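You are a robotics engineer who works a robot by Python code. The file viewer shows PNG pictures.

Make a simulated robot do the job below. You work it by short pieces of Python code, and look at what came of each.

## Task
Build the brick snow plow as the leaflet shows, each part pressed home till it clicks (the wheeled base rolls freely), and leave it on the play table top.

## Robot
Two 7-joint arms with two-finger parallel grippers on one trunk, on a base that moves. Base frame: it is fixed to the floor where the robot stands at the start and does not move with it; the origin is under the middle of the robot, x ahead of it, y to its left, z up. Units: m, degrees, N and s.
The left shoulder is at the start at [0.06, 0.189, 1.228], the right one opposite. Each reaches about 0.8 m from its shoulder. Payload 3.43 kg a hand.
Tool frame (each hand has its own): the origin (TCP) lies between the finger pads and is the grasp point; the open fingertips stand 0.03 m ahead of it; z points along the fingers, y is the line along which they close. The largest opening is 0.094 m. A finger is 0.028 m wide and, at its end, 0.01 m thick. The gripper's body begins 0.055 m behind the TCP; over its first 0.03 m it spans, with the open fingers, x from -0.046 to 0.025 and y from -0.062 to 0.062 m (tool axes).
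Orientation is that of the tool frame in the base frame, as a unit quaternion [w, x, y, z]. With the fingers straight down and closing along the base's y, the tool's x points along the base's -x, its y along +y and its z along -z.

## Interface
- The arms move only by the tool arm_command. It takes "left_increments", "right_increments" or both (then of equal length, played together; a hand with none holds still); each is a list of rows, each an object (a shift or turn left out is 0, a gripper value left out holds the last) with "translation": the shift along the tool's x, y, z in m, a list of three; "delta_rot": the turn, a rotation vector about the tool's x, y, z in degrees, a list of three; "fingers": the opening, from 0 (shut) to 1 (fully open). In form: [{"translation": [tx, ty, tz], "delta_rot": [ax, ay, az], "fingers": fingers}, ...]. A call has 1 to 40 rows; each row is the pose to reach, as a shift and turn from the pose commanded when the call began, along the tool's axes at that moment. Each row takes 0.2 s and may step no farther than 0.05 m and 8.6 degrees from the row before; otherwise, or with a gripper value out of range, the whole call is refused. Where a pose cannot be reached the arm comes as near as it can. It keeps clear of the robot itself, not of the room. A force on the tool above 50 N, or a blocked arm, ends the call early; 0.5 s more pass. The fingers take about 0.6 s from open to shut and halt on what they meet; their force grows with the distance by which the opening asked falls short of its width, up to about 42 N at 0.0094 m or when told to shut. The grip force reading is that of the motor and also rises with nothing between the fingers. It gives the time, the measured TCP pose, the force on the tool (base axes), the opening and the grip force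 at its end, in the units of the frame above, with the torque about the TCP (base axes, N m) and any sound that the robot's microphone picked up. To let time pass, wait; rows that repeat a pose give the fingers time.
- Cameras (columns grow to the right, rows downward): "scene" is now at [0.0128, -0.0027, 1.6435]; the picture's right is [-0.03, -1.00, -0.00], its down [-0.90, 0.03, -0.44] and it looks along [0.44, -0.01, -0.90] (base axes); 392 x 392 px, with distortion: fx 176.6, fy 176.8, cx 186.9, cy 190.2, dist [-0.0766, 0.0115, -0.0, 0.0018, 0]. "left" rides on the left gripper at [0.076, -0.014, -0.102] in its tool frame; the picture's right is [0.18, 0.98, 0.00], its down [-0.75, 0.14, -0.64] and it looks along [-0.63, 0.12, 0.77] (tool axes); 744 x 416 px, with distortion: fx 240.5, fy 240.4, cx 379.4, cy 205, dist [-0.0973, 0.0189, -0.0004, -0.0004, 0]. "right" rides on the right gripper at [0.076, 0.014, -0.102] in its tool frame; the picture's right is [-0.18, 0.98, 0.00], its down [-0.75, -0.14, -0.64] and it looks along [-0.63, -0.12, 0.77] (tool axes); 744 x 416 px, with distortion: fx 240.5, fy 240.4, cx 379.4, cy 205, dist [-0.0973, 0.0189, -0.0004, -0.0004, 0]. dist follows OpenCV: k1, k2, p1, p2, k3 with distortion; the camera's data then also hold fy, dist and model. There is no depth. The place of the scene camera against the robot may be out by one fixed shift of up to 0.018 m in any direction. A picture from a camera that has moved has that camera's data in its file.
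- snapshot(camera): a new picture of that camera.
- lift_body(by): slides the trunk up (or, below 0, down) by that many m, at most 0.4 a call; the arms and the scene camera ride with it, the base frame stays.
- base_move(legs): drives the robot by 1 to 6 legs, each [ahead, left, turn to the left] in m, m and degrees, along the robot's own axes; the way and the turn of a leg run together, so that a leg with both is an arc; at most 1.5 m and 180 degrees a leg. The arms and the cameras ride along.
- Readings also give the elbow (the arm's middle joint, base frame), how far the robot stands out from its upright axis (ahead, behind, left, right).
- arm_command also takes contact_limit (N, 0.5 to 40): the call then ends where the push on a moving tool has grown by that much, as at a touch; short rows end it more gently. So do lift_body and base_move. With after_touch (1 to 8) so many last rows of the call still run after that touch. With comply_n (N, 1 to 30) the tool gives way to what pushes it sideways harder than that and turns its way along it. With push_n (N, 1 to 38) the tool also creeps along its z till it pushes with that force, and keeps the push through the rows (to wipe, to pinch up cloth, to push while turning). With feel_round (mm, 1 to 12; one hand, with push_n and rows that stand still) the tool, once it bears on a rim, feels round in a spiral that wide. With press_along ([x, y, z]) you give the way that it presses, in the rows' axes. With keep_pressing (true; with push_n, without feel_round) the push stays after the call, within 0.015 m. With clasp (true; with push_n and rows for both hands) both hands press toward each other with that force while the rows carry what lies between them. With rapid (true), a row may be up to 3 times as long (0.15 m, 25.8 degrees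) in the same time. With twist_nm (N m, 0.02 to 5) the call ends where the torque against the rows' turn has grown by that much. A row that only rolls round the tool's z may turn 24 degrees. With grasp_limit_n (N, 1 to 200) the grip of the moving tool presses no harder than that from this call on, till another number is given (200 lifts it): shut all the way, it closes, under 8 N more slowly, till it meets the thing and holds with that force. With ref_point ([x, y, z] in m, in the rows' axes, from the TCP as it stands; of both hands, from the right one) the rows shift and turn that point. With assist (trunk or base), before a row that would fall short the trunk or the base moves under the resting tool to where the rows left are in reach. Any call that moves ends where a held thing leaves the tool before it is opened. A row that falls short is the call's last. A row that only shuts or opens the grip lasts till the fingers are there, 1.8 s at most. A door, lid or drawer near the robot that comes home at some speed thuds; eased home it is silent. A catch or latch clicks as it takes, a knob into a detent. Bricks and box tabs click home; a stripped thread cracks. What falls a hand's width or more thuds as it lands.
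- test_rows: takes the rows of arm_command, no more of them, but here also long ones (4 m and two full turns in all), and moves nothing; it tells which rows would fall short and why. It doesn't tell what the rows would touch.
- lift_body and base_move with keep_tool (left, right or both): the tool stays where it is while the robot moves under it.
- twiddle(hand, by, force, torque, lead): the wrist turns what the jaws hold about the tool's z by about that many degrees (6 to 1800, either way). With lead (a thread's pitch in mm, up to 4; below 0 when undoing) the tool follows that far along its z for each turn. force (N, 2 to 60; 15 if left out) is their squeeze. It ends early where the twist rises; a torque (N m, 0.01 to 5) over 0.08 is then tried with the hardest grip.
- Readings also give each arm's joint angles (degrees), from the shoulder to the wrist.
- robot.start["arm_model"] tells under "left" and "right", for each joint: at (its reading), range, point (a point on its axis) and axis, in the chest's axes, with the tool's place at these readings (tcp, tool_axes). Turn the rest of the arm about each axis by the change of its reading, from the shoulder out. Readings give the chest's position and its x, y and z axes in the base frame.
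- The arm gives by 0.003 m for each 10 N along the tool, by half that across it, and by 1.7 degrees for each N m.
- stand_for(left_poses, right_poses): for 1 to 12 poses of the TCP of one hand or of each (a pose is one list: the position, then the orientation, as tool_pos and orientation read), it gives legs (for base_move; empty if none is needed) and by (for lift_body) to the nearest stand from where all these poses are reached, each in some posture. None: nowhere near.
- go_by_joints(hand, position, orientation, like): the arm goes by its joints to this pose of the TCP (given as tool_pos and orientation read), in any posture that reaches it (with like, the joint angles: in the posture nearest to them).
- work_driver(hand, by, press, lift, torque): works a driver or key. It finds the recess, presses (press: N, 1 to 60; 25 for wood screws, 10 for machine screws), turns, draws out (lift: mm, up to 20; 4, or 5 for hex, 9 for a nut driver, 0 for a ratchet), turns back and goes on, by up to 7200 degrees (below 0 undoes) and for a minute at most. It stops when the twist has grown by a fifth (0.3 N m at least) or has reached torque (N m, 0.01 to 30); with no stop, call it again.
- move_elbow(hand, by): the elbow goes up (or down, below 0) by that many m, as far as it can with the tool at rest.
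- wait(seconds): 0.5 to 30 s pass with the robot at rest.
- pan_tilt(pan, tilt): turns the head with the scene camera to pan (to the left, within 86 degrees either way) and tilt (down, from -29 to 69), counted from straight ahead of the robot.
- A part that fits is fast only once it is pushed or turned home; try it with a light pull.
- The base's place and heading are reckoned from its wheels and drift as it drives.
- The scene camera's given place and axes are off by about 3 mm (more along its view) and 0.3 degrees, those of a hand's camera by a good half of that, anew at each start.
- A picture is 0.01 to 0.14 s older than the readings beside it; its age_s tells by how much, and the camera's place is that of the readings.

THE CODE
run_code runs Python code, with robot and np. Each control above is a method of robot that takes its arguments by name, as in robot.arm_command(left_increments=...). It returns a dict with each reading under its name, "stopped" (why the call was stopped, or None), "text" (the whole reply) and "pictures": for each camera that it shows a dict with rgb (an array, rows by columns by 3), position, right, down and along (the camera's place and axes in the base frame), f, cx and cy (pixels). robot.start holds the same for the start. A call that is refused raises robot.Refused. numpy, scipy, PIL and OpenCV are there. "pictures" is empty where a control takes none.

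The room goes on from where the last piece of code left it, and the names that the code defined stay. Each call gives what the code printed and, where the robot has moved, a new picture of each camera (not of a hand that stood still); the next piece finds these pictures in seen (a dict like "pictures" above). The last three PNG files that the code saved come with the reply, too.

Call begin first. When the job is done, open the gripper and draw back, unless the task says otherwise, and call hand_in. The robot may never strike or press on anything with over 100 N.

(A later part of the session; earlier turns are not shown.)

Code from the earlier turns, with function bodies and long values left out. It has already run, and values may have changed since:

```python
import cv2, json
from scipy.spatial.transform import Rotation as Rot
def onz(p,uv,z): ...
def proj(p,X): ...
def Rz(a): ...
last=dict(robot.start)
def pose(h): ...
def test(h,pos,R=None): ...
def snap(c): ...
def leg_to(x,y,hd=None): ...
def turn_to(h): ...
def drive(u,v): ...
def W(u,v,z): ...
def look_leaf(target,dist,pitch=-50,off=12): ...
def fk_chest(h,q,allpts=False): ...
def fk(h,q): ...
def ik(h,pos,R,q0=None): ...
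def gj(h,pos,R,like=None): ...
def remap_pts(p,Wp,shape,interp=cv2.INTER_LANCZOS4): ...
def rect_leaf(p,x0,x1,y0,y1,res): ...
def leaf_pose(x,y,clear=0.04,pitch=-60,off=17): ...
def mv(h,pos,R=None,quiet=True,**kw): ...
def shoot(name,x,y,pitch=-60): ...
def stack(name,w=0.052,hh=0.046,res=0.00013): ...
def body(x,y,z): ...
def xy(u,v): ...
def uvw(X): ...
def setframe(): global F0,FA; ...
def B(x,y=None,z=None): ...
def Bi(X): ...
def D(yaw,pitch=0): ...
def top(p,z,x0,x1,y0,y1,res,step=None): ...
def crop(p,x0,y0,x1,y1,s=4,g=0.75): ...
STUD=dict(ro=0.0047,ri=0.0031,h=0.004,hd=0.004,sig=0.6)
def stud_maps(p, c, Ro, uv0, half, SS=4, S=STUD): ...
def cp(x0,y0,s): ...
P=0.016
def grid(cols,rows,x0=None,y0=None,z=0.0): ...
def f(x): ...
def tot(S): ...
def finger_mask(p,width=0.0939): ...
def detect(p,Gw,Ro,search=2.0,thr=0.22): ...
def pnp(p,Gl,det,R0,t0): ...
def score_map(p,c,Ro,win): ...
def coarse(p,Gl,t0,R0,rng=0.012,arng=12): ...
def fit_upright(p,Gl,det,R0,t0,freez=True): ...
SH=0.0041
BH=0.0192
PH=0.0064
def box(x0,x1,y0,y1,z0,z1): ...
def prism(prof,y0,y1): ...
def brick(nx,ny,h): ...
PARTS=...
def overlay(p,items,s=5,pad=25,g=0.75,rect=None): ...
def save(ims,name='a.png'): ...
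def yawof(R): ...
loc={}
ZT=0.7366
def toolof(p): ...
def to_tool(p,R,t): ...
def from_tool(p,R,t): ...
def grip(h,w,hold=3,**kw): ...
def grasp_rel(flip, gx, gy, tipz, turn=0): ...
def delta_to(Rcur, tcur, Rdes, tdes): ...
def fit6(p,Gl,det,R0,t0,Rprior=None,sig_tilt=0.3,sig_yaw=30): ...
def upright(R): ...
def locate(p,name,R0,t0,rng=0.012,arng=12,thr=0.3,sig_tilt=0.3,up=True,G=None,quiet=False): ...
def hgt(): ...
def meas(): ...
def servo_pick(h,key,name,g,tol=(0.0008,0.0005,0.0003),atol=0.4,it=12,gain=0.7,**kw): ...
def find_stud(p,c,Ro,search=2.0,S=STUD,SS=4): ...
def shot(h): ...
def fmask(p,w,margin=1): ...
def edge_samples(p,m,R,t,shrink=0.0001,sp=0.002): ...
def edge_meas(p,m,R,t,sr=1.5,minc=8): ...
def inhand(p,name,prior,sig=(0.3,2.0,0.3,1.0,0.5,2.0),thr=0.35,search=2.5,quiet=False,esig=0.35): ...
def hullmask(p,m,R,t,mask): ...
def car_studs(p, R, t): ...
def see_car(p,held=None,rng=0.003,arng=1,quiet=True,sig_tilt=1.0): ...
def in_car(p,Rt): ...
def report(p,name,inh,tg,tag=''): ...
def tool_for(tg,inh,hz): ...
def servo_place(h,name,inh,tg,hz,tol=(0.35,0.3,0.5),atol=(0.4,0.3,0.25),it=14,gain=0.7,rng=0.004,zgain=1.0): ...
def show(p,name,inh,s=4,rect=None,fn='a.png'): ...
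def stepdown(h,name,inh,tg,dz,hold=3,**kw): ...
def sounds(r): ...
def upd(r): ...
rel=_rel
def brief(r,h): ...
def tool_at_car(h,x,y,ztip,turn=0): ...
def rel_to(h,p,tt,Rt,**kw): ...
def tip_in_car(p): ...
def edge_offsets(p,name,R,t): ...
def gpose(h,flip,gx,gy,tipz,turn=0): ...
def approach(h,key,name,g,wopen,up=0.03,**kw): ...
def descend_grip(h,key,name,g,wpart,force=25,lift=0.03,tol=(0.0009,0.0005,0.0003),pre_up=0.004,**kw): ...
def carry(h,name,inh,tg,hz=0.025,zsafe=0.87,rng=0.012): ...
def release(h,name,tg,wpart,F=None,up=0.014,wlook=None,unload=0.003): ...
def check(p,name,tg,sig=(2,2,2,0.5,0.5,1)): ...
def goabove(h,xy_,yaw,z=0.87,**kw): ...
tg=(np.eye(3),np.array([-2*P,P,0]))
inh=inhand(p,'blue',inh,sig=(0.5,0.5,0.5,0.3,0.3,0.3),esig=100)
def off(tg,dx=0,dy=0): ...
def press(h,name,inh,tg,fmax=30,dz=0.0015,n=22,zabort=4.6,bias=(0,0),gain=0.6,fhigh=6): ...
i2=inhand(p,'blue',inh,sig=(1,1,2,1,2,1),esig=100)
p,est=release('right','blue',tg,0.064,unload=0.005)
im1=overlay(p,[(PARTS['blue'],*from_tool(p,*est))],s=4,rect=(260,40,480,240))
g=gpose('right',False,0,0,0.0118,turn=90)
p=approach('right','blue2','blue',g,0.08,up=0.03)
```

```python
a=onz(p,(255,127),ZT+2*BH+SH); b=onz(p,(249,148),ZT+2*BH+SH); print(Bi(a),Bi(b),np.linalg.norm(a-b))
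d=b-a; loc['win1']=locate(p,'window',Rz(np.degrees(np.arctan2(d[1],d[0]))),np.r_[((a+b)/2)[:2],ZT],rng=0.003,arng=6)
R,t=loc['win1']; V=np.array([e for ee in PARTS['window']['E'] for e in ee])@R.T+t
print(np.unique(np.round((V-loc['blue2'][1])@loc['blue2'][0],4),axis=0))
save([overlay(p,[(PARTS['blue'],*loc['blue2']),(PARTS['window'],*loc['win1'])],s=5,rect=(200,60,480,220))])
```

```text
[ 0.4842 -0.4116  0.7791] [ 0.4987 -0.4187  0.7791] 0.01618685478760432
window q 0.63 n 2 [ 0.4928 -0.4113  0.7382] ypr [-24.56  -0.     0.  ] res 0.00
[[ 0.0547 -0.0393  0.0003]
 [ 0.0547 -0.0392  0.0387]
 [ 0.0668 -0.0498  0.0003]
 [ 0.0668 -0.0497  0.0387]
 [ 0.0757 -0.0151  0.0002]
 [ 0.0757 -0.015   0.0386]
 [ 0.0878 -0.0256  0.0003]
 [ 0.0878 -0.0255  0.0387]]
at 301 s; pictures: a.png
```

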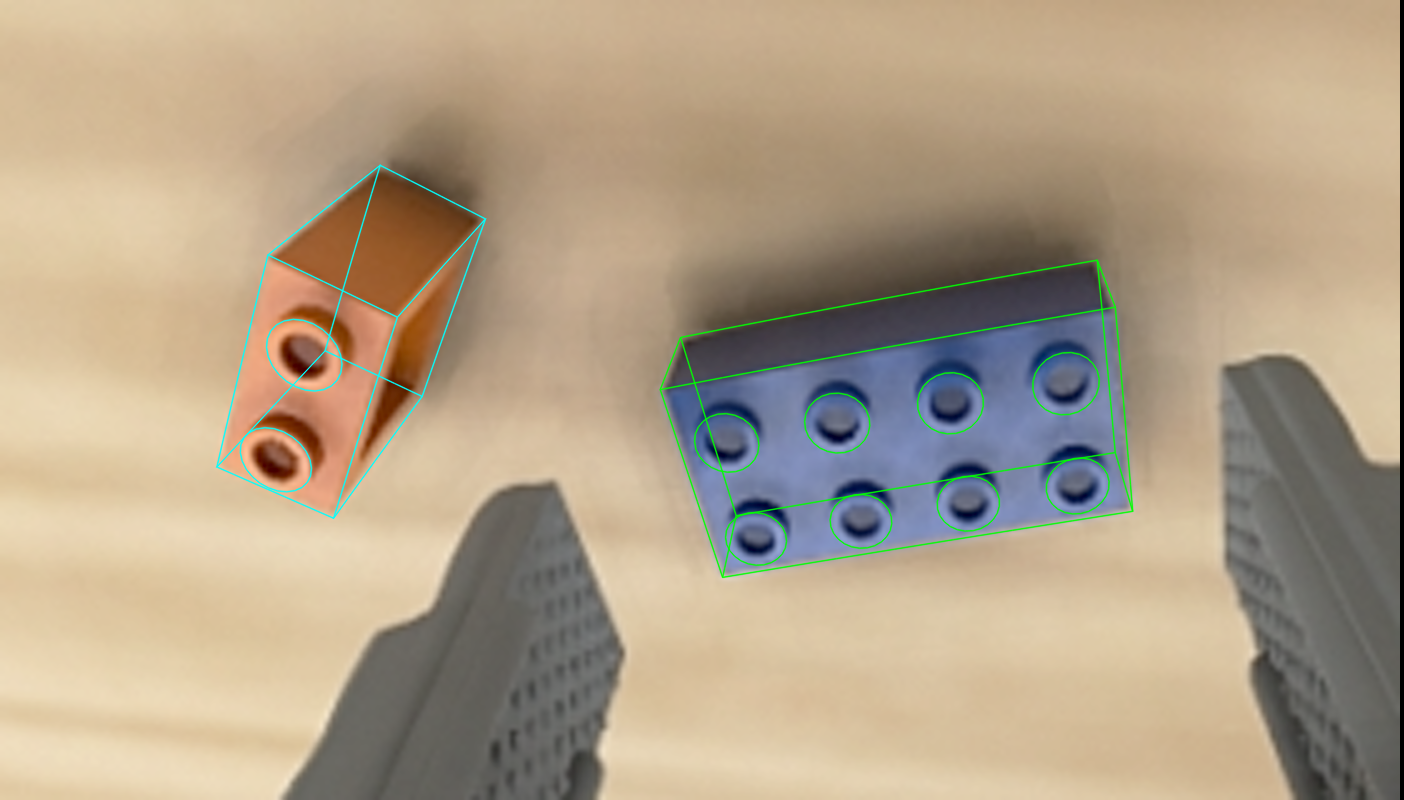

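```python
p,pre,inh=descend_grip('right','blue2','blue',g,0.064,force=40,tol=(0.001,0.0007,0.0006),lift=0.045)
inh=inhand(p,'blue',inh,sig=(2,2,2,0.5,0.5,1),esig=100)
tg=(np.eye(3),np.array([-2*P,-P,0]))
p=carry('right','blue',inh,tg,hz=0.035)
inh=inhand(p,'blue',inh,sig=(0.5,0.5,0.5,0.3,0.3,0.3),esig=100)
p=servo_place('right','blue',inh,off(tg,-0.5,-1.8),0.022,tol=(0.8,0.6,1.5))
p=servo_place('right','blue',inh,off(tg,-0.5,-1.5),0.013,tol=(0.8,0.6,1.5))
p=servo_place('right','blue',inh,off(tg,-0.3,-0.5),0.008,tol=(0.35,0.35,0.7))
show(p,'blue',inh)
```

```text
it 0 err mm [ 1.72 -0.19  3.9 ] deg [ 0.08 -0.03  0.21]
  it 3 err mm [-0.17 -0.36  0.2 ] deg [ 0.21  0.05 -0.21]
right pos [ 0.5032 -0.3341  0.7819] yaw 15.9 z [ 0.002  0.004 -1.   ] F [-0.1 -0.2 -0.4] w 0.0703 g 0.0 stop: 
right pos [ 0.5034 -0.3345  0.7822] yaw 16.1 z [ 0.008  0.002 -1.   ] F [-0.6 -0.4 -0.3] w 0.0625 g 41.6 stop: 
right pos [ 0.5026 -0.3352  0.8271] yaw 16.1 z [ 0.008  0.002 -1.   ] F [-0.2  0.1  0. ] w 0.0625 g 42.0 stop: 
  fit blue : studs [0, 1, 2, 3, 4, 5, 6, 7] shift [-0.51  0.36 -0.16  0.14  0.17  0.54] res [0.21 0.07 0.04 0.04 0.05 0.06 0.16 0.11] edges 85 0.20
  vs plan [-0.82  0.1   0.04] [0.35 0.22 0.33]
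  fit blue : studs [0, 1, 2, 3, 4, 5, 6, 7] shift [ 0.19  0.05 -0.26 -0.07 -0.01 -0.02] res [0.13 0.14 0.02 0.02 0.02 0.1  0.06 0.07] edges 84 0.30
car q 0.64 n 17 [0.4287 0.0932 0.7698] ypr [-81.51  -0.11   0.11] res 0.06
  fit blue : studs [0, 1, 2, 3, 4, 5, 6, 7] shift [-0.2  -0.    0.17 -0.02  0.05  0.01] res [0.06 0.12 0.06 0.02 0.03 0.09 0.11 0.09] edges 80 0.20
  it 0 part-target mm [ 1.14  0.54 32.44] deg [-0.12 -0.11  0.26] car [0.4287 0.0932 0.7698] -81.5
  it 2 part-target mm [-0.11 -0.14 22.41] deg [ 0.13 -0.12 -0.19] car [0.4298 0.0929 0.7691] -81.4
  it 0 part-target mm [-0.12 -0.39 22.4 ] deg [ 0.07 -0.13 -0.22] car [0.4298 0.0929 0.7691] -81.3
  it 1 part-target mm [ 0.59 -0.41 12.64] deg [0.1  0.1  0.17] car [0.4296 0.0924 0.7689] -81.3
  it 0 part-target mm [ 0.4  -1.42 12.63] deg [0.12 0.09 0.17] car [0.4296 0.0924 0.7689] -81.3
  it 4 part-target mm [0.02 0.06 7.77] deg [-0.1  -0.14  0.1 ] car [0.4283 0.0924 0.7688] -81.4
at 320 s; pictures: scene, right, a.png
```

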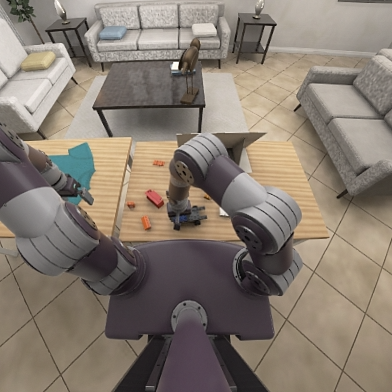

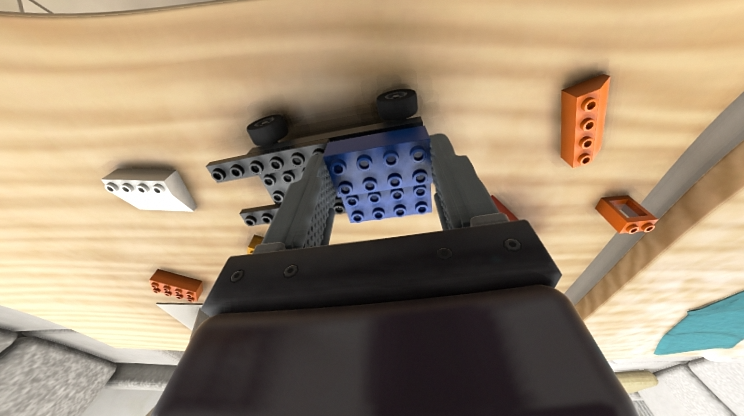

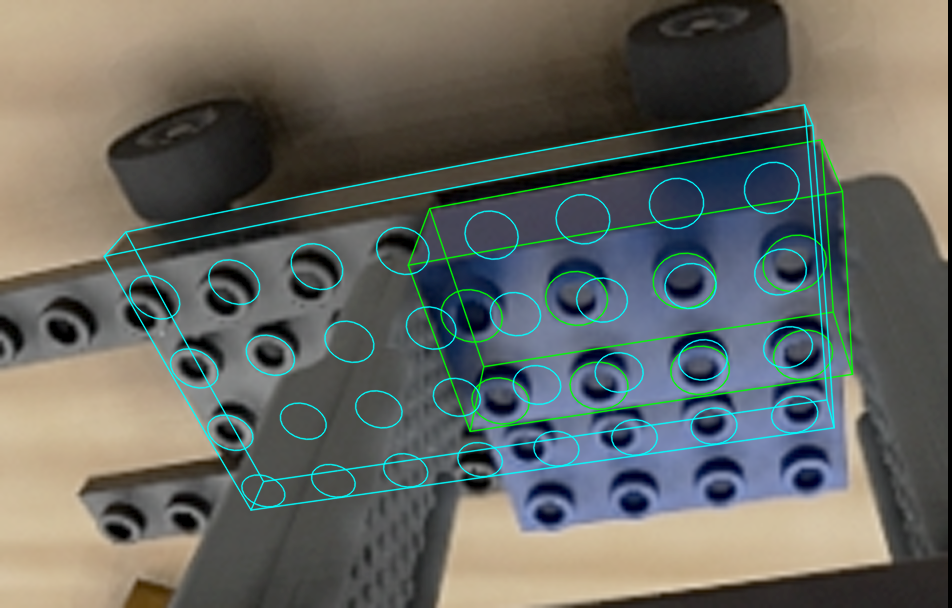

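```python
ck,p=press('right','blue',inh,tg,bias=(-0.2,-0.3),zabort=5.2,gain=0.7)
if ck:
    r,p,e,F=stepdown('right','blue',inh,tg,0.0015)
    p,est=release('right','blue',tg,0.064,unload=0.005)
    show(p,'blue',est)
```

```text
F [-0.2 -0.2  0. ] T [-0.04 -0.02 -0.01] part-target mm [-1.01 -0.8   6.6 ] deg [-0.02 -0.14  0.11] car [0.4301 0.0932 0.7697] -81.4
F [ 0.4 -0.1 -0.4] T [-0.02 -0.    0.02] part-target mm [ 0.11 -0.76  5.64] deg [-0.05 -0.15  0.09] car [0.4301 0.0929 0.7692] -81.3
F [ 0.2 -0.5  0.1] T [-0.03 -0.01 -0.01] part-target mm [-0.55  0.1   4.8 ] deg [-0.01 -0.13  0.09] car [0.4296 0.0931 0.7693] -81.4
F [-0.4 -0.3  1.2] T [-0.03 -0.03 -0.02] part-target mm [-0.02 -0.2   4.05] deg [-0.05 -0.11  0.02] car [0.429  0.0943 0.7692] -81.4
F [ 0.1 -1.3  4.5] T [-0.05  0.08 -0.02] part-target mm [-0.02 -0.18  3.72] deg [-0.12 -0.1  -0.01] car [0.4284 0.0939 0.7693] -81.3
F [-0.2 -0.3  7.5] T [ 0.01  0.12 -0.03] part-target mm [-0.02 -0.2   3.57] deg [ 0.07 -0.04  0.01] car [0.4284 0.0941 0.7694] -81.3
F [ 0.2 -0.7 12.8] T [ 0.02 -0.01 -0.09] part-target mm [-0.02 -0.15  3.36] deg [ 0.08 -0.03 -0.02] car [0.4284 0.0942 0.77  ] -81.3
F [ 0.1 -1.  18.6] T [-0.03  0.05 -0.04] part-target mm [-0.02 -0.19  3.17] deg [ 0.18  0.01 -0.  ] car [0.4284 0.094  0.77  ] -81.3
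   ## t=328.9 ['heard: click']
right pos [0.4081 0.1222 0.8151] yaw 9.0 z [ 0.008  0.002 -1.   ] F [-0.8  0.2 17.1] w 0.0625 g 41.9 stop: 
F [-0.1 -0.8 18.1] T [-0.02  0.05  0.02] part-target mm [-0.02 -0.11  0.3 ] deg [ 0.17 -0.02 -0.05] car [0.4293 0.0938 0.7688] -81.4
F [-0.4 -2.3 21.7] T [-0.05  0.03  0.01] part-target mm [-0.02 -0.12  0.27] deg [ 0.2  -0.02 -0.04] car [0.4289 0.0954 0.7703] -81.2
right pos [0.408  0.1233 0.8138] yaw 9.0 z [ 0.004 -0.    -1.   ] F [-0.2 -0.4  0.8] w 0.0722 g 0.1 stop: 
  fit blue : studs [0, 1, 2, 3, 4, 5, 6, 7] shift [ 0.23  0.04 -0.44 -0.11 -0.04 -0.05] res [0.09 0.04 0.08 0.01 0.03 0.02 0.01 0.03] edges 114 0.30
CHECK part-target mm [-0.03 -0.23  0.44] deg [0.04 0.11 0.05] car [0.4298 0.0928 0.7702] -81.3
at 333 s; pictures: scene, right, a.png
```

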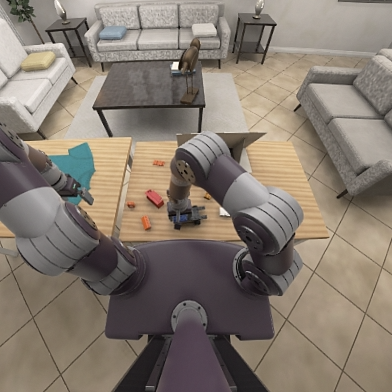

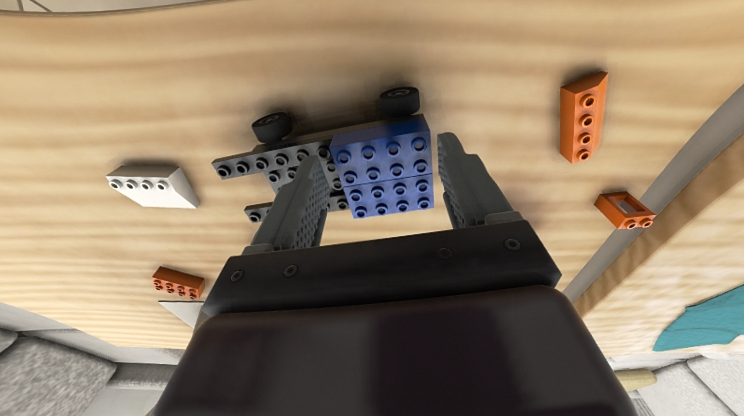

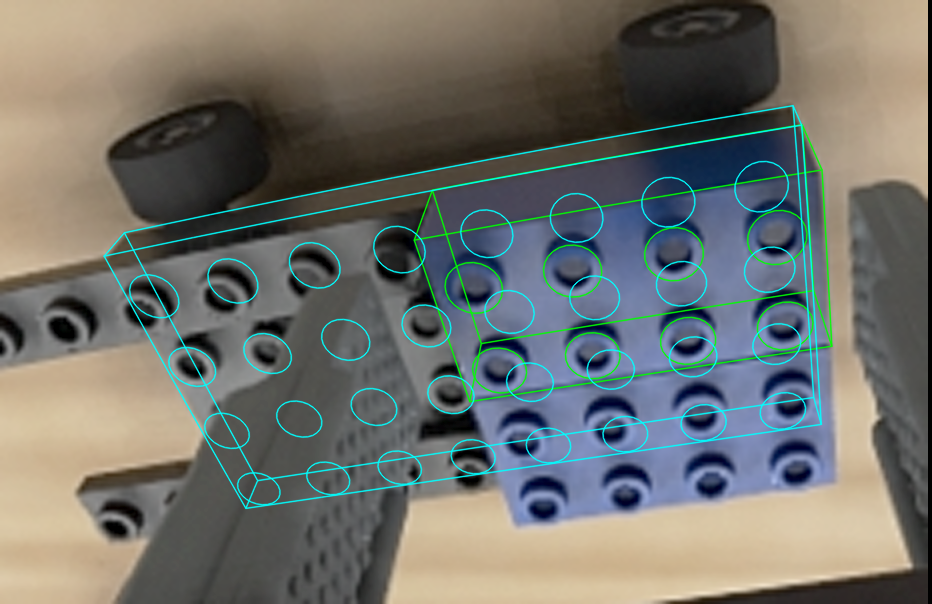

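```python
goabove('right',B(0.55,-0.15,0),-27.6,z=0.86)
g=gpose('right',False,0,0,0.008)
p=approach('right','obrick','obrick',g,0.08,up=0.03)
print(last['right_elbow'],last['right_joint angles'])
```

```text
obrick q 0.71 n 8 [ 0.6267 -0.183   0.7378] ypr [-27.6   -0.14  -0.03] res 0.04
[0.4261, -0.2138, 1.2248] [9.5, 53.5, 25.7, 67.7, 0.0, 32.9, 18.6]
at 337 s; pictures: scene, right
```

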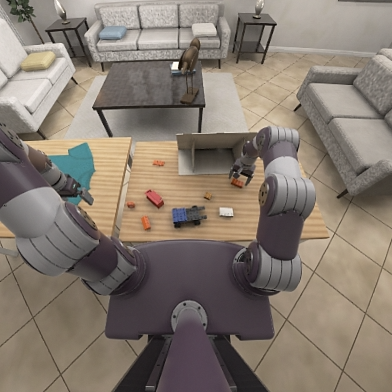

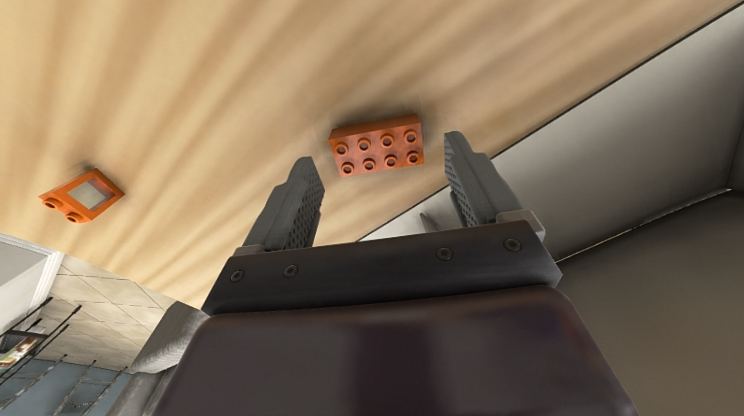

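```python
p,pre,inh=descend_grip('right','obrick','obrick',g,0.064,force=40,tol=(0.001,0.0007,0.0008),lift=0.045)
inh=inhand(p,'obrick',inh,sig=(2,2,2,0.5,0.5,1),esig=100)
mv('right',B(0.55,-0.13,0.87),D(-40))
tg=(np.eye(3),np.array([P,0,PH]))
p=carry('right','obrick',inh,tg,hz=0.03)
inh=inhand(p,'obrick',inh,sig=(0.5,0.5,0.5,0.3,0.3,0.3),esig=100)
p=servo_place('right','obrick',inh,off(tg,1.8,0),0.016,tol=(0.6,0.8,1.5))
p=servo_place('right','obrick',inh,off(tg,1.3,0),0.009,tol=(0.6,0.6,1.0))
p=servo_place('right','obrick',inh,off(tg,0.4,0),0.0065,tol=(0.35,0.35,0.8))
show(p,'obrick',inh)
```

```text
it 0 err mm [-0.71 -0.52  3.86] deg [ 0.   -0.11 -0.11]
  it 1 err mm [ 0.42 -0.14 -0.49] deg [-0.03  0.1  -0.17]
right pos [ 0.6262 -0.1828  0.7779] yaw -27.2 z [ 0.004 -0.001 -1.   ] F [-1.3 -0.7  0.3] w 0.0702 g 0.0 stop: 
right pos [ 0.6255 -0.1825  0.7778] yaw -27.2 z [ 0.001 -0.003 -1.   ] F [-0.4  0.9  0. ] w 0.0621 g 41.7 stop: 
right pos [ 0.6253 -0.1827  0.8234] yaw -27.3 z [ 0.001 -0.003 -1.   ] F [-0.4 -0.5 -0.6] w 0.0621 g 42.1 stop: 
  fit obrick : studs [0, 1, 2, 3, 4, 5, 6, 7] shift [-0.53  0.03  0.08  0.24 -0.05  0.66] res [0.07 0.19 0.15 0.03 0.16 0.06 0.08 0.04] edges 80 0.20
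  vs plan [-0.09  0.05 -0.41] [0.2  0.05 0.49]
  fit obrick : studs [0, 1, 2, 3, 4, 5, 6, 7] shift [ 0.07  0.03 -0.1  -0.04 -0.08 -0.  ] res [0.14 0.12 0.07 0.08 0.1  0.07 0.06 0.05] edges 80 0.20
car q 0.56 n 11 [0.4281 0.0922 0.7683] ypr [-81.41  -0.26  -0.44] res 0.10
  fit obrick : studs [0, 1, 2, 3, 4, 5, 6, 7] shift [-0.15 -0.04  0.11  0.28 -0.03 -0.07] res [0.15 0.06 0.04 0.08 0.04 0.1  0.11 0.05] edges 80 0.10
  it 0 part-target mm [-2.22  2.21 31.32] deg [ 0.14 -0.08 -0.18] car [0.4282 0.0923 0.7683] -81.5
  it 4 part-target mm [-0.18  0.16 16.17] deg [ 0.34  0.26 -0.21] car [0.4285 0.0944 0.7689] -81.3
  it 0 part-target mm [ 0.32  0.16 16.15] deg [ 0.35  0.23 -0.19] car [0.4285 0.0945 0.7689] -81.3
  it 8 part-target mm [0.19 0.2  8.07] deg [-0.2  -0.23 -0.16] car [0.4295 0.092  0.77  ] -81.3
  it 0 part-target mm [1.08 0.2  8.07] deg [-0.18 -0.22 -0.16] car [0.4295 0.092  0.77  ] -81.3
  it 4 part-target mm [0.21 0.14 6.52] deg [-0.11  0.14 -0.2 ] car [0.4296 0.0944 0.7692] -81.3
at 359 s; pictures: scene, right, a.png
```

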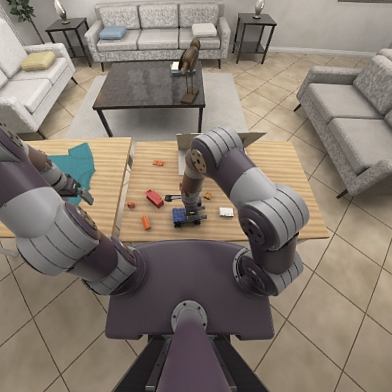

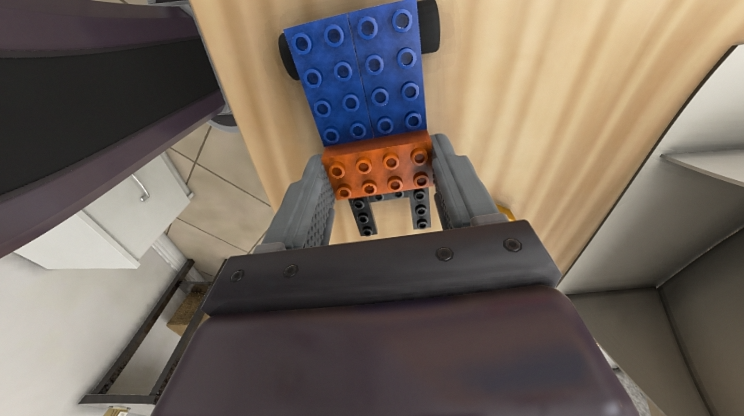

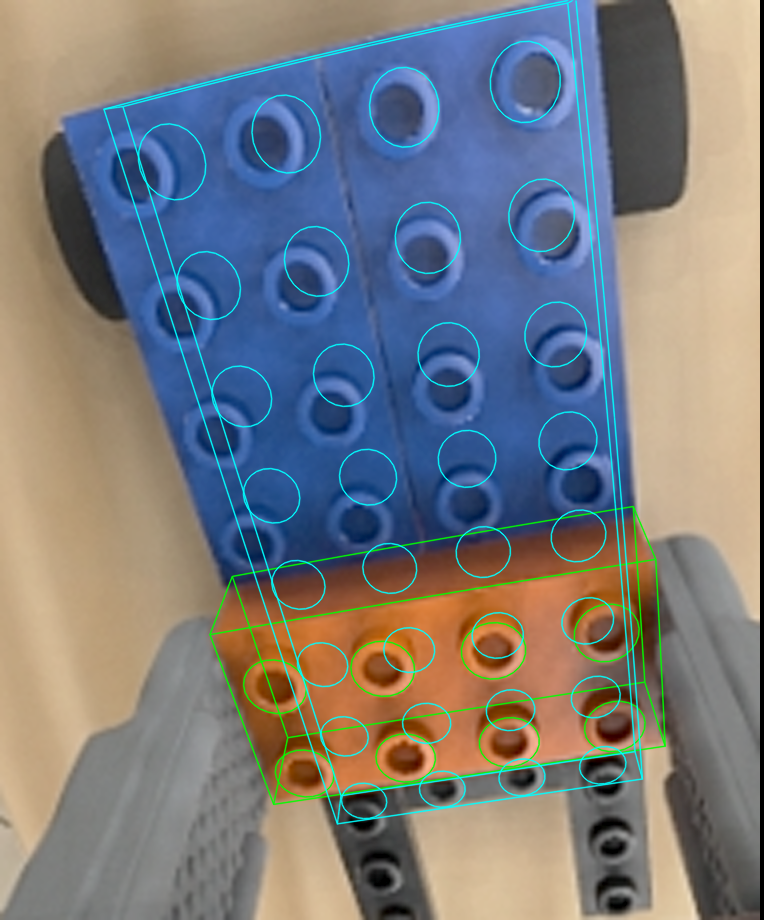

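```python
ck,p=press('right','obrick',inh,tg,bias=(0.2,0),zabort=5.2,gain=0.7,fmax=24)
if ck:
    r,p,e,F=stepdown('right','obrick',inh,tg,0.0015)
    p,est=release('right','obrick',tg,0.064,unload=0.004)
    show(p,'obrick',est)
```

```text
F [-0.1  0.4 -0.1] T [-0.01  0.01  0.02] part-target mm [ 0.83 -0.29  5.39] deg [-0.27  0.11 -0.18] car [0.429  0.0946 0.7698] -81.2
F [ 0.1  0.  -0.3] T [0.02 0.   0.03] part-target mm [0.19 0.65 4.65] deg [-0.08  0.07 -0.18] car [0.4296 0.0941 0.7691] -81.3
F [ 0.1 -0.1  1.9] T [-0.03 -0.01  0.01] part-target mm [ 0.03 -0.04  3.45] deg [-0.14  0.09 -0.14] car [0.4304 0.0946 0.7699] -81.2
F [0.4 0.3 4.4] T [0.02 0.01 0.01] part-target mm [ 0.04 -0.05  3.29] deg [-0.15  0.08 -0.14] car [0.4304 0.0946 0.7699] -81.2
F [0.  0.1 7.9] T [-0.   -0.01 -0.02] part-target mm [ 0.03 -0.05  3.09] deg [-0.09  0.11 -0.16] car [0.4301 0.096  0.7688] -81.3
F [ 0.1 -1.7  8.5] T [-0.02  0.01 -0.01] part-target mm [ 0.04 -0.    1.59] deg [ 0.17 -0.06 -0.11] car [0.4298 0.094  0.7691] -81.3
   ## t=364.8 ['heard: click']
right pos [0.4328 0.0792 0.817 ] yaw -81.0 z [ 0.004 -0.002 -1.   ] F [-1.1 -0.7  9.2] w 0.0621 g 42.0 stop: 
F [ 0.3 -2.   9.8] T [-0.16 -0.05 -0.02] part-target mm [0.04 0.   0.19] deg [ 0.1  -0.12 -0.1 ] car [0.4289 0.0947 0.7696] -81.3
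F [ 0.3 -2.3 14.2] T [-0.22 -0.05 -0.03] part-target mm [ 0.06 -0.    0.13] deg [ 0.04 -0.15 -0.1 ] car [0.4289 0.0948 0.7697] -81.3
right pos [0.433  0.0795 0.8167] yaw -81.0 z [ 0.004 -0.002 -1.   ] F [-1.2 -0.4 -0.5] w 0.0722 g 0.0 stop: 
  fit obrick : studs [0, 1, 2, 3, 4, 5, 6, 7] shift [-0.26 -0.    0.14 -0.18 -0.29  0.05] res [0.08 0.06 0.07 0.04 0.06 0.02 0.02 0.03] edges 96 0.20
CHECK part-target mm [ 0.26  0.   -0.14] deg [ 0.18 -0.29 -0.05] car [0.4303 0.0942 0.7696] -81.3
at 369 s; pictures: scene, right, a.png
```

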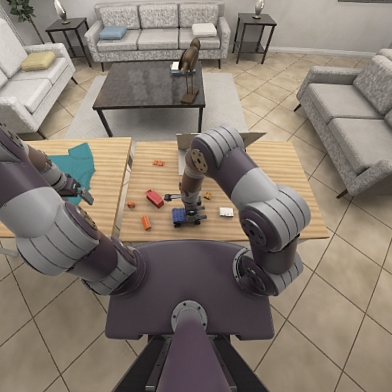

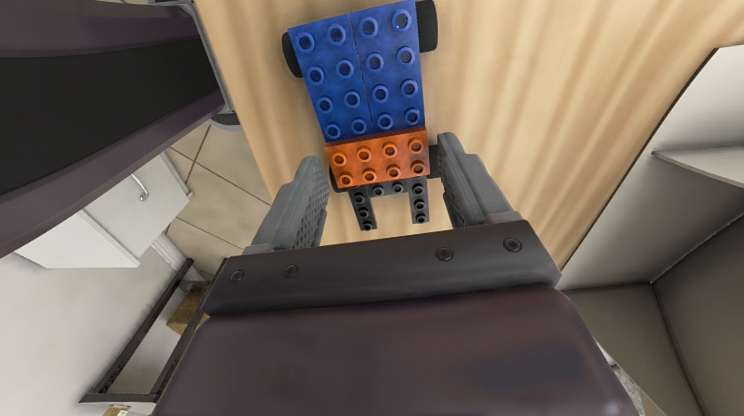

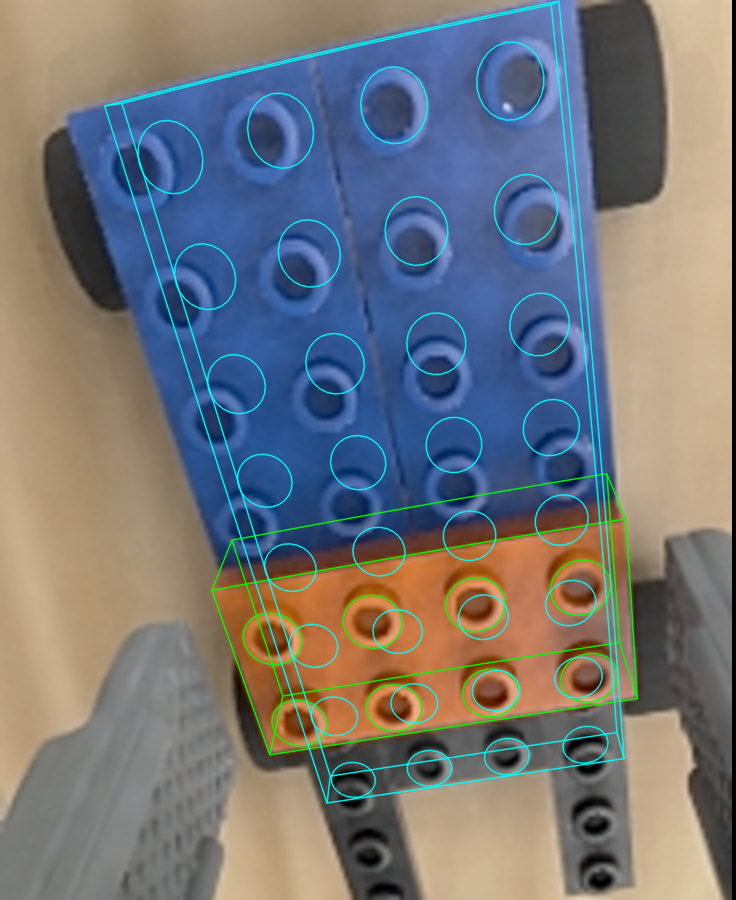

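```python
mv('left',B(0.36,0.60,1.03),D(0))
goabove('right',B(0.41,0.27,0),-70,z=0.85,fingers=0.9)
p=shot('right')
save([crop(p,180,0,744,260,3)])
a=onz(p,(345,90),ZT+0.023); print(Bi(a))
```

```text
[0.3802 0.2978 0.7596]
at 373 s; pictures: scene, right, left, a.png
```

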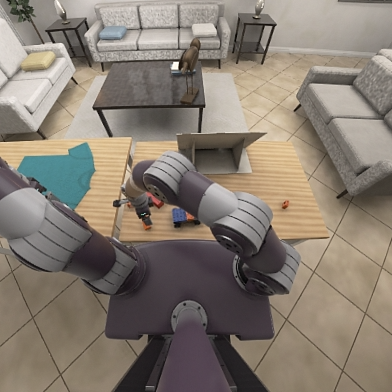

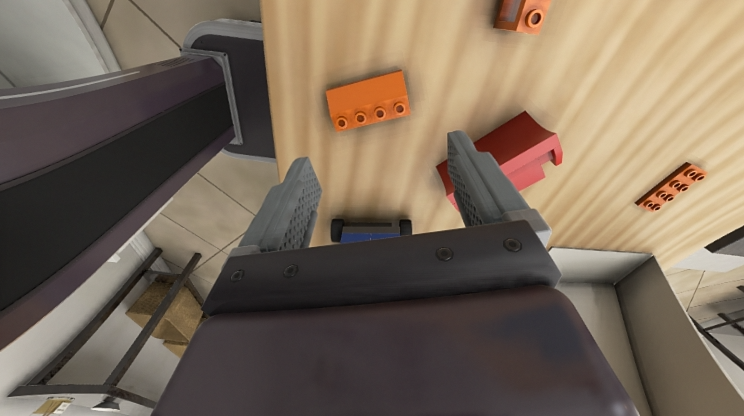

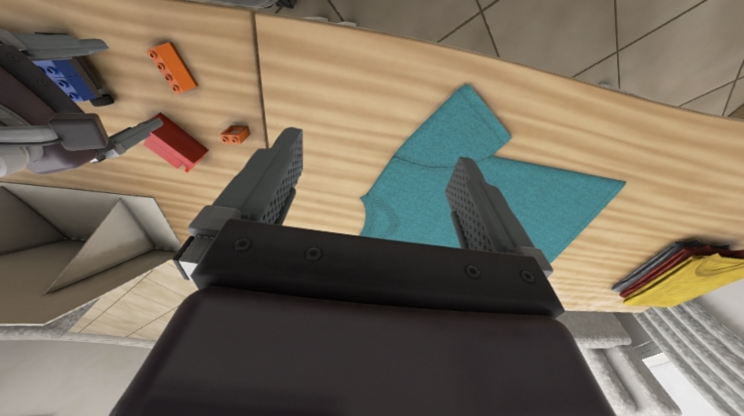

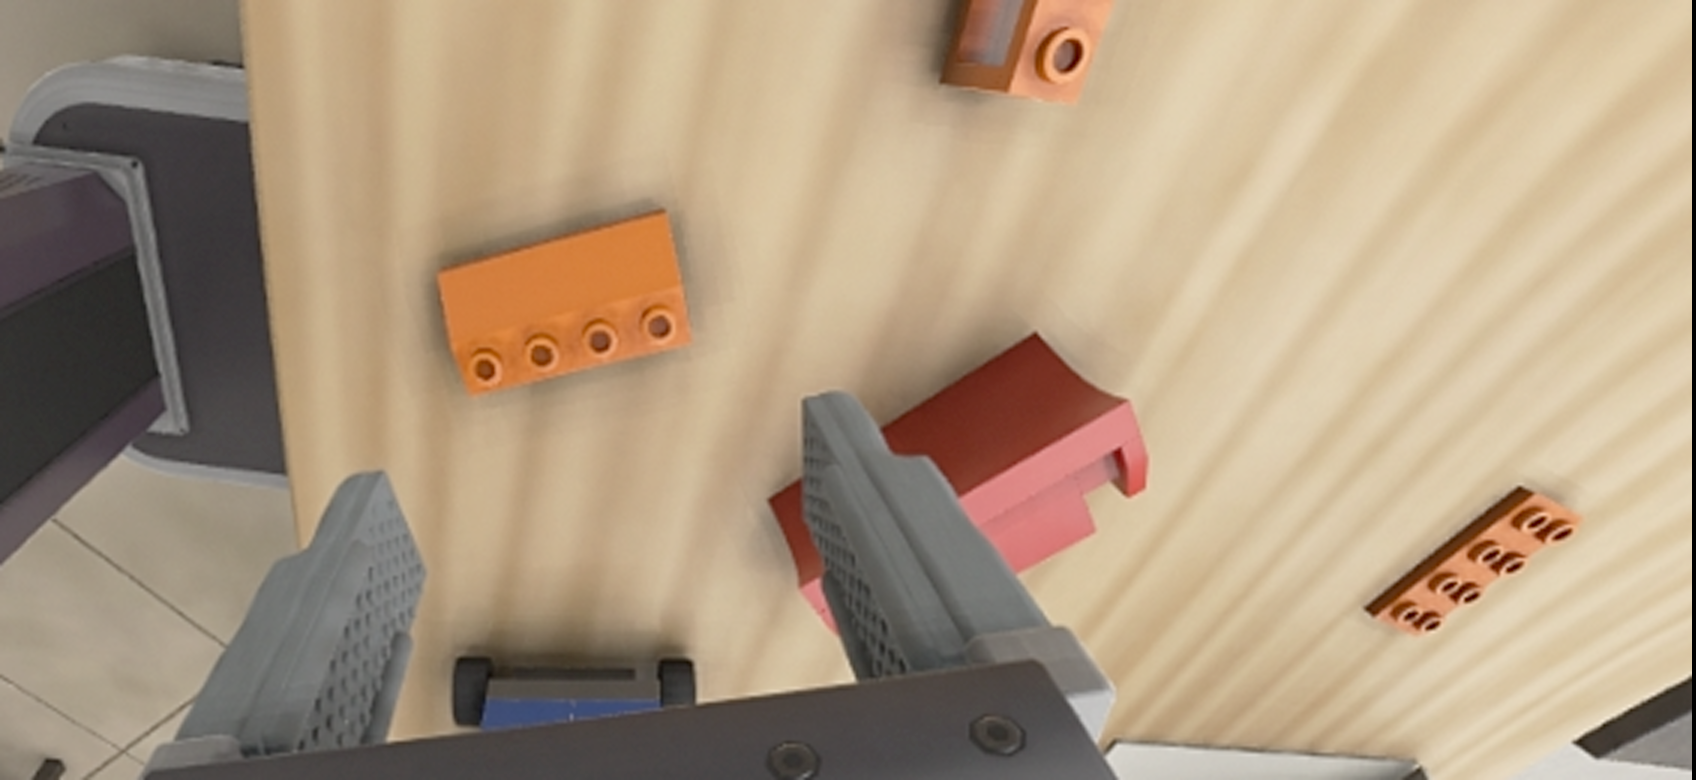

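```python
LIP=0.0055
PARTS['oslope']['E']=prism([(-P,0),(-P,BH),(0,BH),(P,LIP),(P,0)],-2*P,2*P)
PARTS['white']['E']=prism([(1.5*P,0),(1.5*P,BH),(0.5*P,BH),(-1.5*P,LIP),(-1.5*P,0)],-2*P,2*P)
c_=cp(180,0,3)
a=onz(p,c_(485,368),ZT+0.0243); b=onz(p,c_(659,325),ZT+0.0243); d=b-a; print(np.linalg.norm(d))
R0=Rz(np.degrees(np.arctan2(d[1],d[0]))+90); print(yawof(R0))
loc['oslope']=locate(p,'oslope',R0,np.r_[((a+b)/2+R0[:,0]*P/2)[:2],ZT+0.001],rng=0.003,arng=4)
im0=overlay(p,[(PARTS['oslope'],*loc['oslope'])],s=6)
g=gpose('right',True,-0.002,0,0.005)
p=approach('right','oslope','oslope',g,0.08,up=0.03)
p,pre,inh=descend_grip('right','oslope','oslope',g,0.064,force=40,tol=(0.001,0.0007,0.0008),lift=0.06)
save([im0,overlay(p,[(PARTS['oslope'],*from_tool(p,*inh))],s=6)])
```

```text
0.04774818865300661
113.40791884208892
oslope q 0.74 n 4 [0.3982 0.2889 0.7372] ypr [113.32   0.     0.02] res 0.02
oslope q 0.74 n 4 [0.3974 0.2891 0.7372] ypr [113.46  -0.    -0.03] res 0.02
  it 0 err mm [ 1.19 -1.18  3.84] deg [-0.12  0.37 -0.01]
  it 1 err mm [0.07 0.36 0.16] deg [-0.23  0.26 -0.11]
right pos [0.3983 0.2861 0.7755] yaw -66.8 z [-0.002  0.001 -1.   ] F [-0.3 -0.4 -0.3] w 0.0702 g 0.1 stop: 
right pos [0.3982 0.2862 0.7746] yaw -66.8 z [ 0.004 -0.001 -1.   ] F [-0.5 -0.1 -0.1] w 0.0624 g 42.0 stop: 
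right pos [0.3955 0.2875 0.8386] yaw -66.8 z [ 0.004 -0.001 -1.   ] F [-0.3 -0.1 -0.2] w 0.0624 g 42.7 stop: 
  fit oslope : studs [0, 1, 2, 3] shift [-0.15 -0.74  0.08  0.96 -0.33  0.33] res [0.09 0.13 0.05 0.17] edges 75 0.23
  vs plan [0.13 0.24 0.24] [ 0.73 -0.06  0.22]
at 382 s; pictures: scene, right, a.png
```

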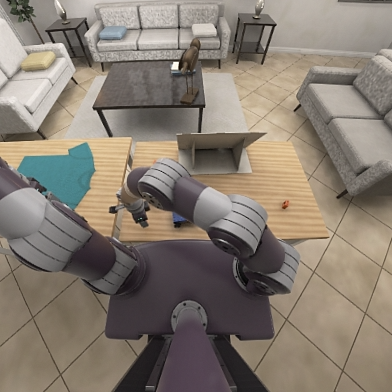

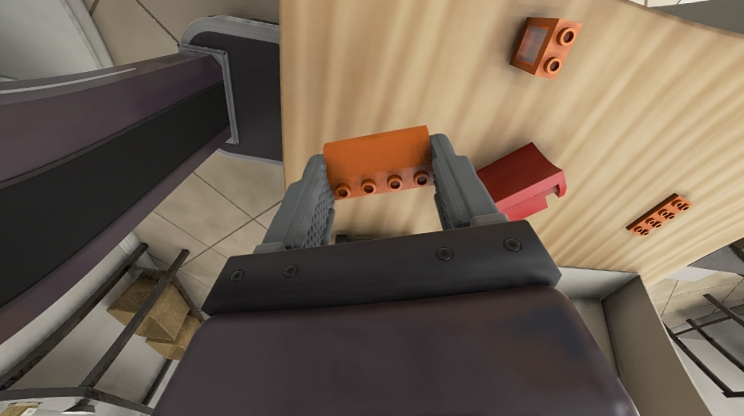

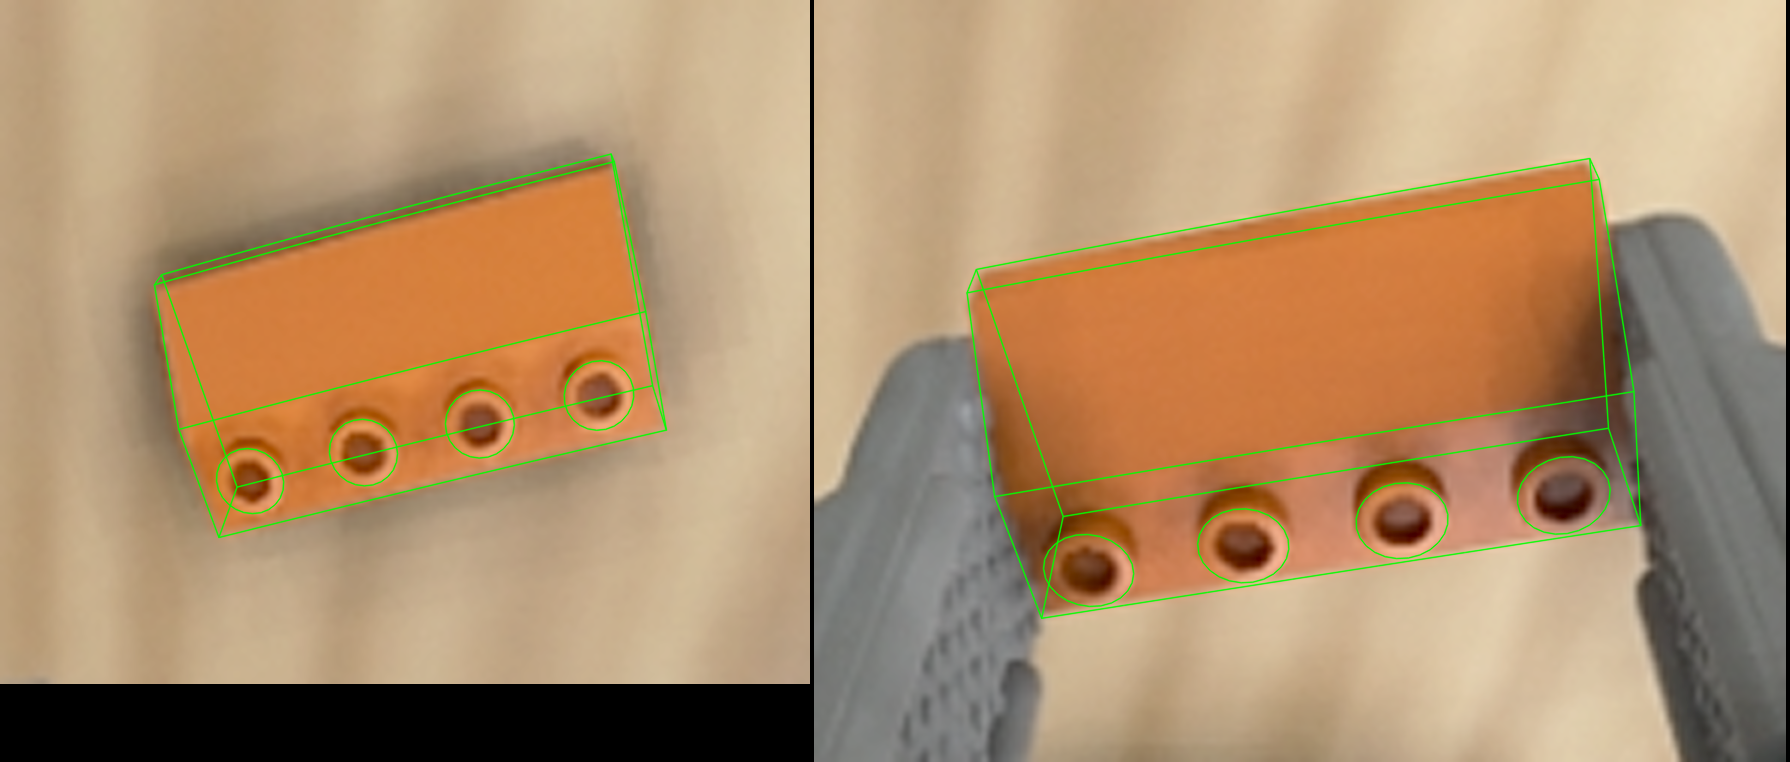

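```python
def nominal_prior(pre,g,h='right'):
    dp,rv=delta_to(*pre,*g)
    Rn=Rot.from_rotvec([0.22,rv[1],0.4] if h=='right' else [0,rv[1],0],degrees=True).as_matrix()@g[0]
    return Rn,np.array([pre[1][0],g[1][1],pre[1][2]])
inh=inhand(p,'oslope',nominal_prior(pre,g),sig=(0.6,0.5,0.6,0.15,0.3,0.15),esig=100); print(*[np.round(a*k,2) for a,k in zip(delta_to(*inh,*g),(1000,1))])
loc['win2']=None
a=onz(p,(567,36),ZT+2*BH+SH); b=onz(p,(552,66),ZT+2*BH+SH); d=b-a
loc['win2']=locate(p,'window',Rz(np.degrees(np.arctan2(d[1],d[0]))),np.r_[((a+b)/2)[:2],ZT],rng=0.003,arng=6)
mv('right',B(0.42,0.18,0.88),D(10))
tg=(np.eye(3),np.array([3*P,0,PH]))
p=carry('right','oslope',inh,tg,hz=0.035)
inh=inhand(p,'oslope',inh,sig=(0.3,0.3,0.3,0.1,0.2,0.1),esig=100)
p=servo_place('right','oslope',inh,off(tg,1.8,0),0.0225,tol=(0.6,0.8,1.5))
p=servo_place('right','oslope',inh,off(tg,1.5,0),0.012,tol=(0.7,0.7,1.5))
p=servo_place('right','oslope',inh,off(tg,0.4,0),0.0065,tol=(0.35,0.35,0.8))
show(p,'oslope',inh)
```

```text
fit oslope : studs [0, 1, 2, 3] shift [ 0.24 -0.08 -0.27  0.17 -0.03 -0.2 ] res [0.1 0.1 0.1 0.2] edges 74 0.31
[ 0.32  0.17 -0.1 ] [0.39 0.24 0.2 ]
window q 0.83 n 2 [0.4881 0.3734 0.7375] ypr [-84.81  -0.    -0.  ] res 0.00
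car q 0.53 n 14 [0.4307 0.0946 0.7687] ypr [-81.26  -0.     0.03] res 0.08
  fit oslope : studs [0, 1, 2, 3] shift [-0.04 -0.05  0.09 -0.    0.01  0.01] res [0.06 0.04 0.1  0.03] edges 64 0.29
  it 0 part-target mm [-3.72 -2.06 36.61] deg [-0.28 -0.04 -0.05] car [0.4307 0.0946 0.7687] -81.3
  it 6 part-target mm [ 0.22  0.13 22.55] deg [0.33 0.21 0.02] car [0.4311 0.095  0.7683] -81.4
  it 0 part-target mm [ 1.19  0.33 23.22] deg [0.27 0.19 0.27] car [0.4311 0.0957 0.7677] -81.6
  it 5 part-target mm [-0.23  0.67 12.29] deg [-0.17  0.03  0.11] car [0.4307 0.0957 0.7693] -81.8
  it 0 part-target mm [ 0.24  0.48 11.51] deg [ 0.62  0.15 -0.56] car [0.4302 0.095  0.7699] -81.2
  it 13 part-target mm [0.01 1.03 5.89] deg [0.08 0.31 0.21] car [0.4299 0.1003 0.7699] -81.3
at 405 s; pictures: scene, right, a.png
```

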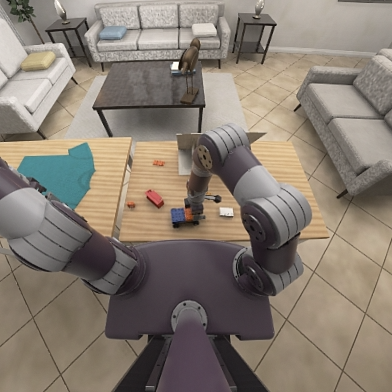

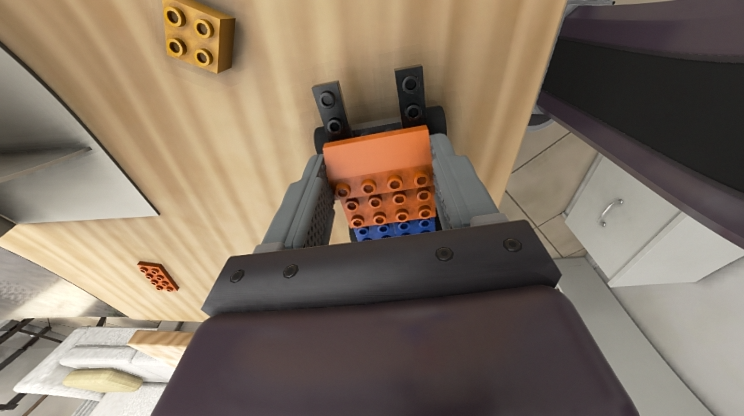

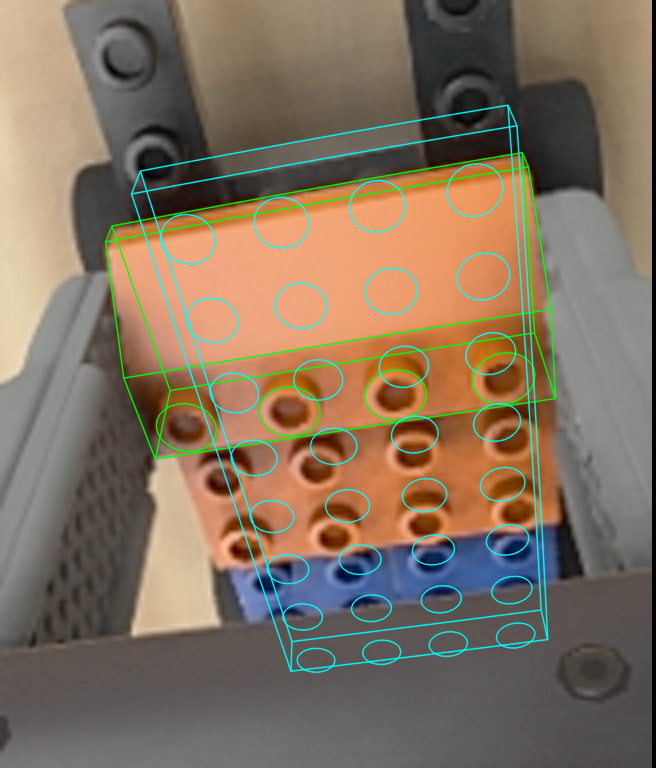

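```python
def dbg(p,held=None,s=6,rect=(290,50,460,250)):
    q=dict(p); mk=np.zeros((416,744),'u1')
    if held: hullmask(p,PARTS[held[0]],*from_tool(p,*held[1]),mk)
    q['occ']=p['occ']|(cv2.dilate(mk,np.ones((3,3),'u1'))>0)
    R,t=loc['car']; G=car_studs(p,R,t); im=crop(p,*rect,s).copy(); a=np.linspace(0,2*np.pi,25); circ=np.c_[np.cos(a),np.sin(a),0*a]*STUD['ro']
    for g_ in G:
        r_=find_stud(q,R@g_+t,R,search=1.5)
        if r_ is None: continue
        d=r_[0]-proj(p,R@g_+t); print(np.round(g_*1000),np.round(d,2),round(r_[1],2))
        uv=(proj(p,(circ+g_)@R.T+t)-rect[:2]+0.5)*s-0.5; cv2.polylines(im,[np.round(uv*16).astype('i4')],False,(0,255,0),1,cv2.LINE_AA,4)
    save([im])
p=shot('right'); see_car(p,('oslope',inh),quiet=False); report(p,'oslope',inh,tg); dbg(p,('oslope',inh)); print(last['right_contact_force'])
```

```text
car q 0.57 n 8 [0.4299 0.1003 0.7699] ypr [-81.27  -0.05   0.24] res 0.03
 part-target mm [0.41 1.03 5.89] deg [0.05 0.32 0.22] car [0.4299 0.1003 0.7699] -81.3
[ 72. -24.  10.] [-0.25 -0.32] 0.33
[ 88. -24.  10.] [0.98 1.36] 0.2
[72. 24. 10.] [-0.04 -0.1 ] 0.32
[88. 24. 10.] [ 0.02 -0.12] 0.31
[-8.  8. 23.] [0.25 0.26] 0.49
[-8. 24. 23.] [0.31 0.19] 0.36
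[ -8. -24.  23.] [-0.17  0.38] 0.55
[-8. -8. 23.] [0.03 0.32] 0.58
[  8. -24.  30.] [ 0.08 -0.03] 0.2
[ 8. -8. 30.] [-0.01 -0.01] 0.16
[ 8.  8. 30.] [-0.01  0.01] 0.11
[ 8. 24. 30.] [-0.04  0.02] 0.12
[ 24. -24.  30.] [-0.05  0.05] 0.1
[24. -8. 30.] [ 0.02 -0.02] 0.09
[24.  8. 30.] [-0.01 -0.01] 0.09
[24. 24. 30.] [ 0.02 -0.03] 0.05
[-1.3, 0.5, -1.1]
at 405 s; pictures: a.png
```

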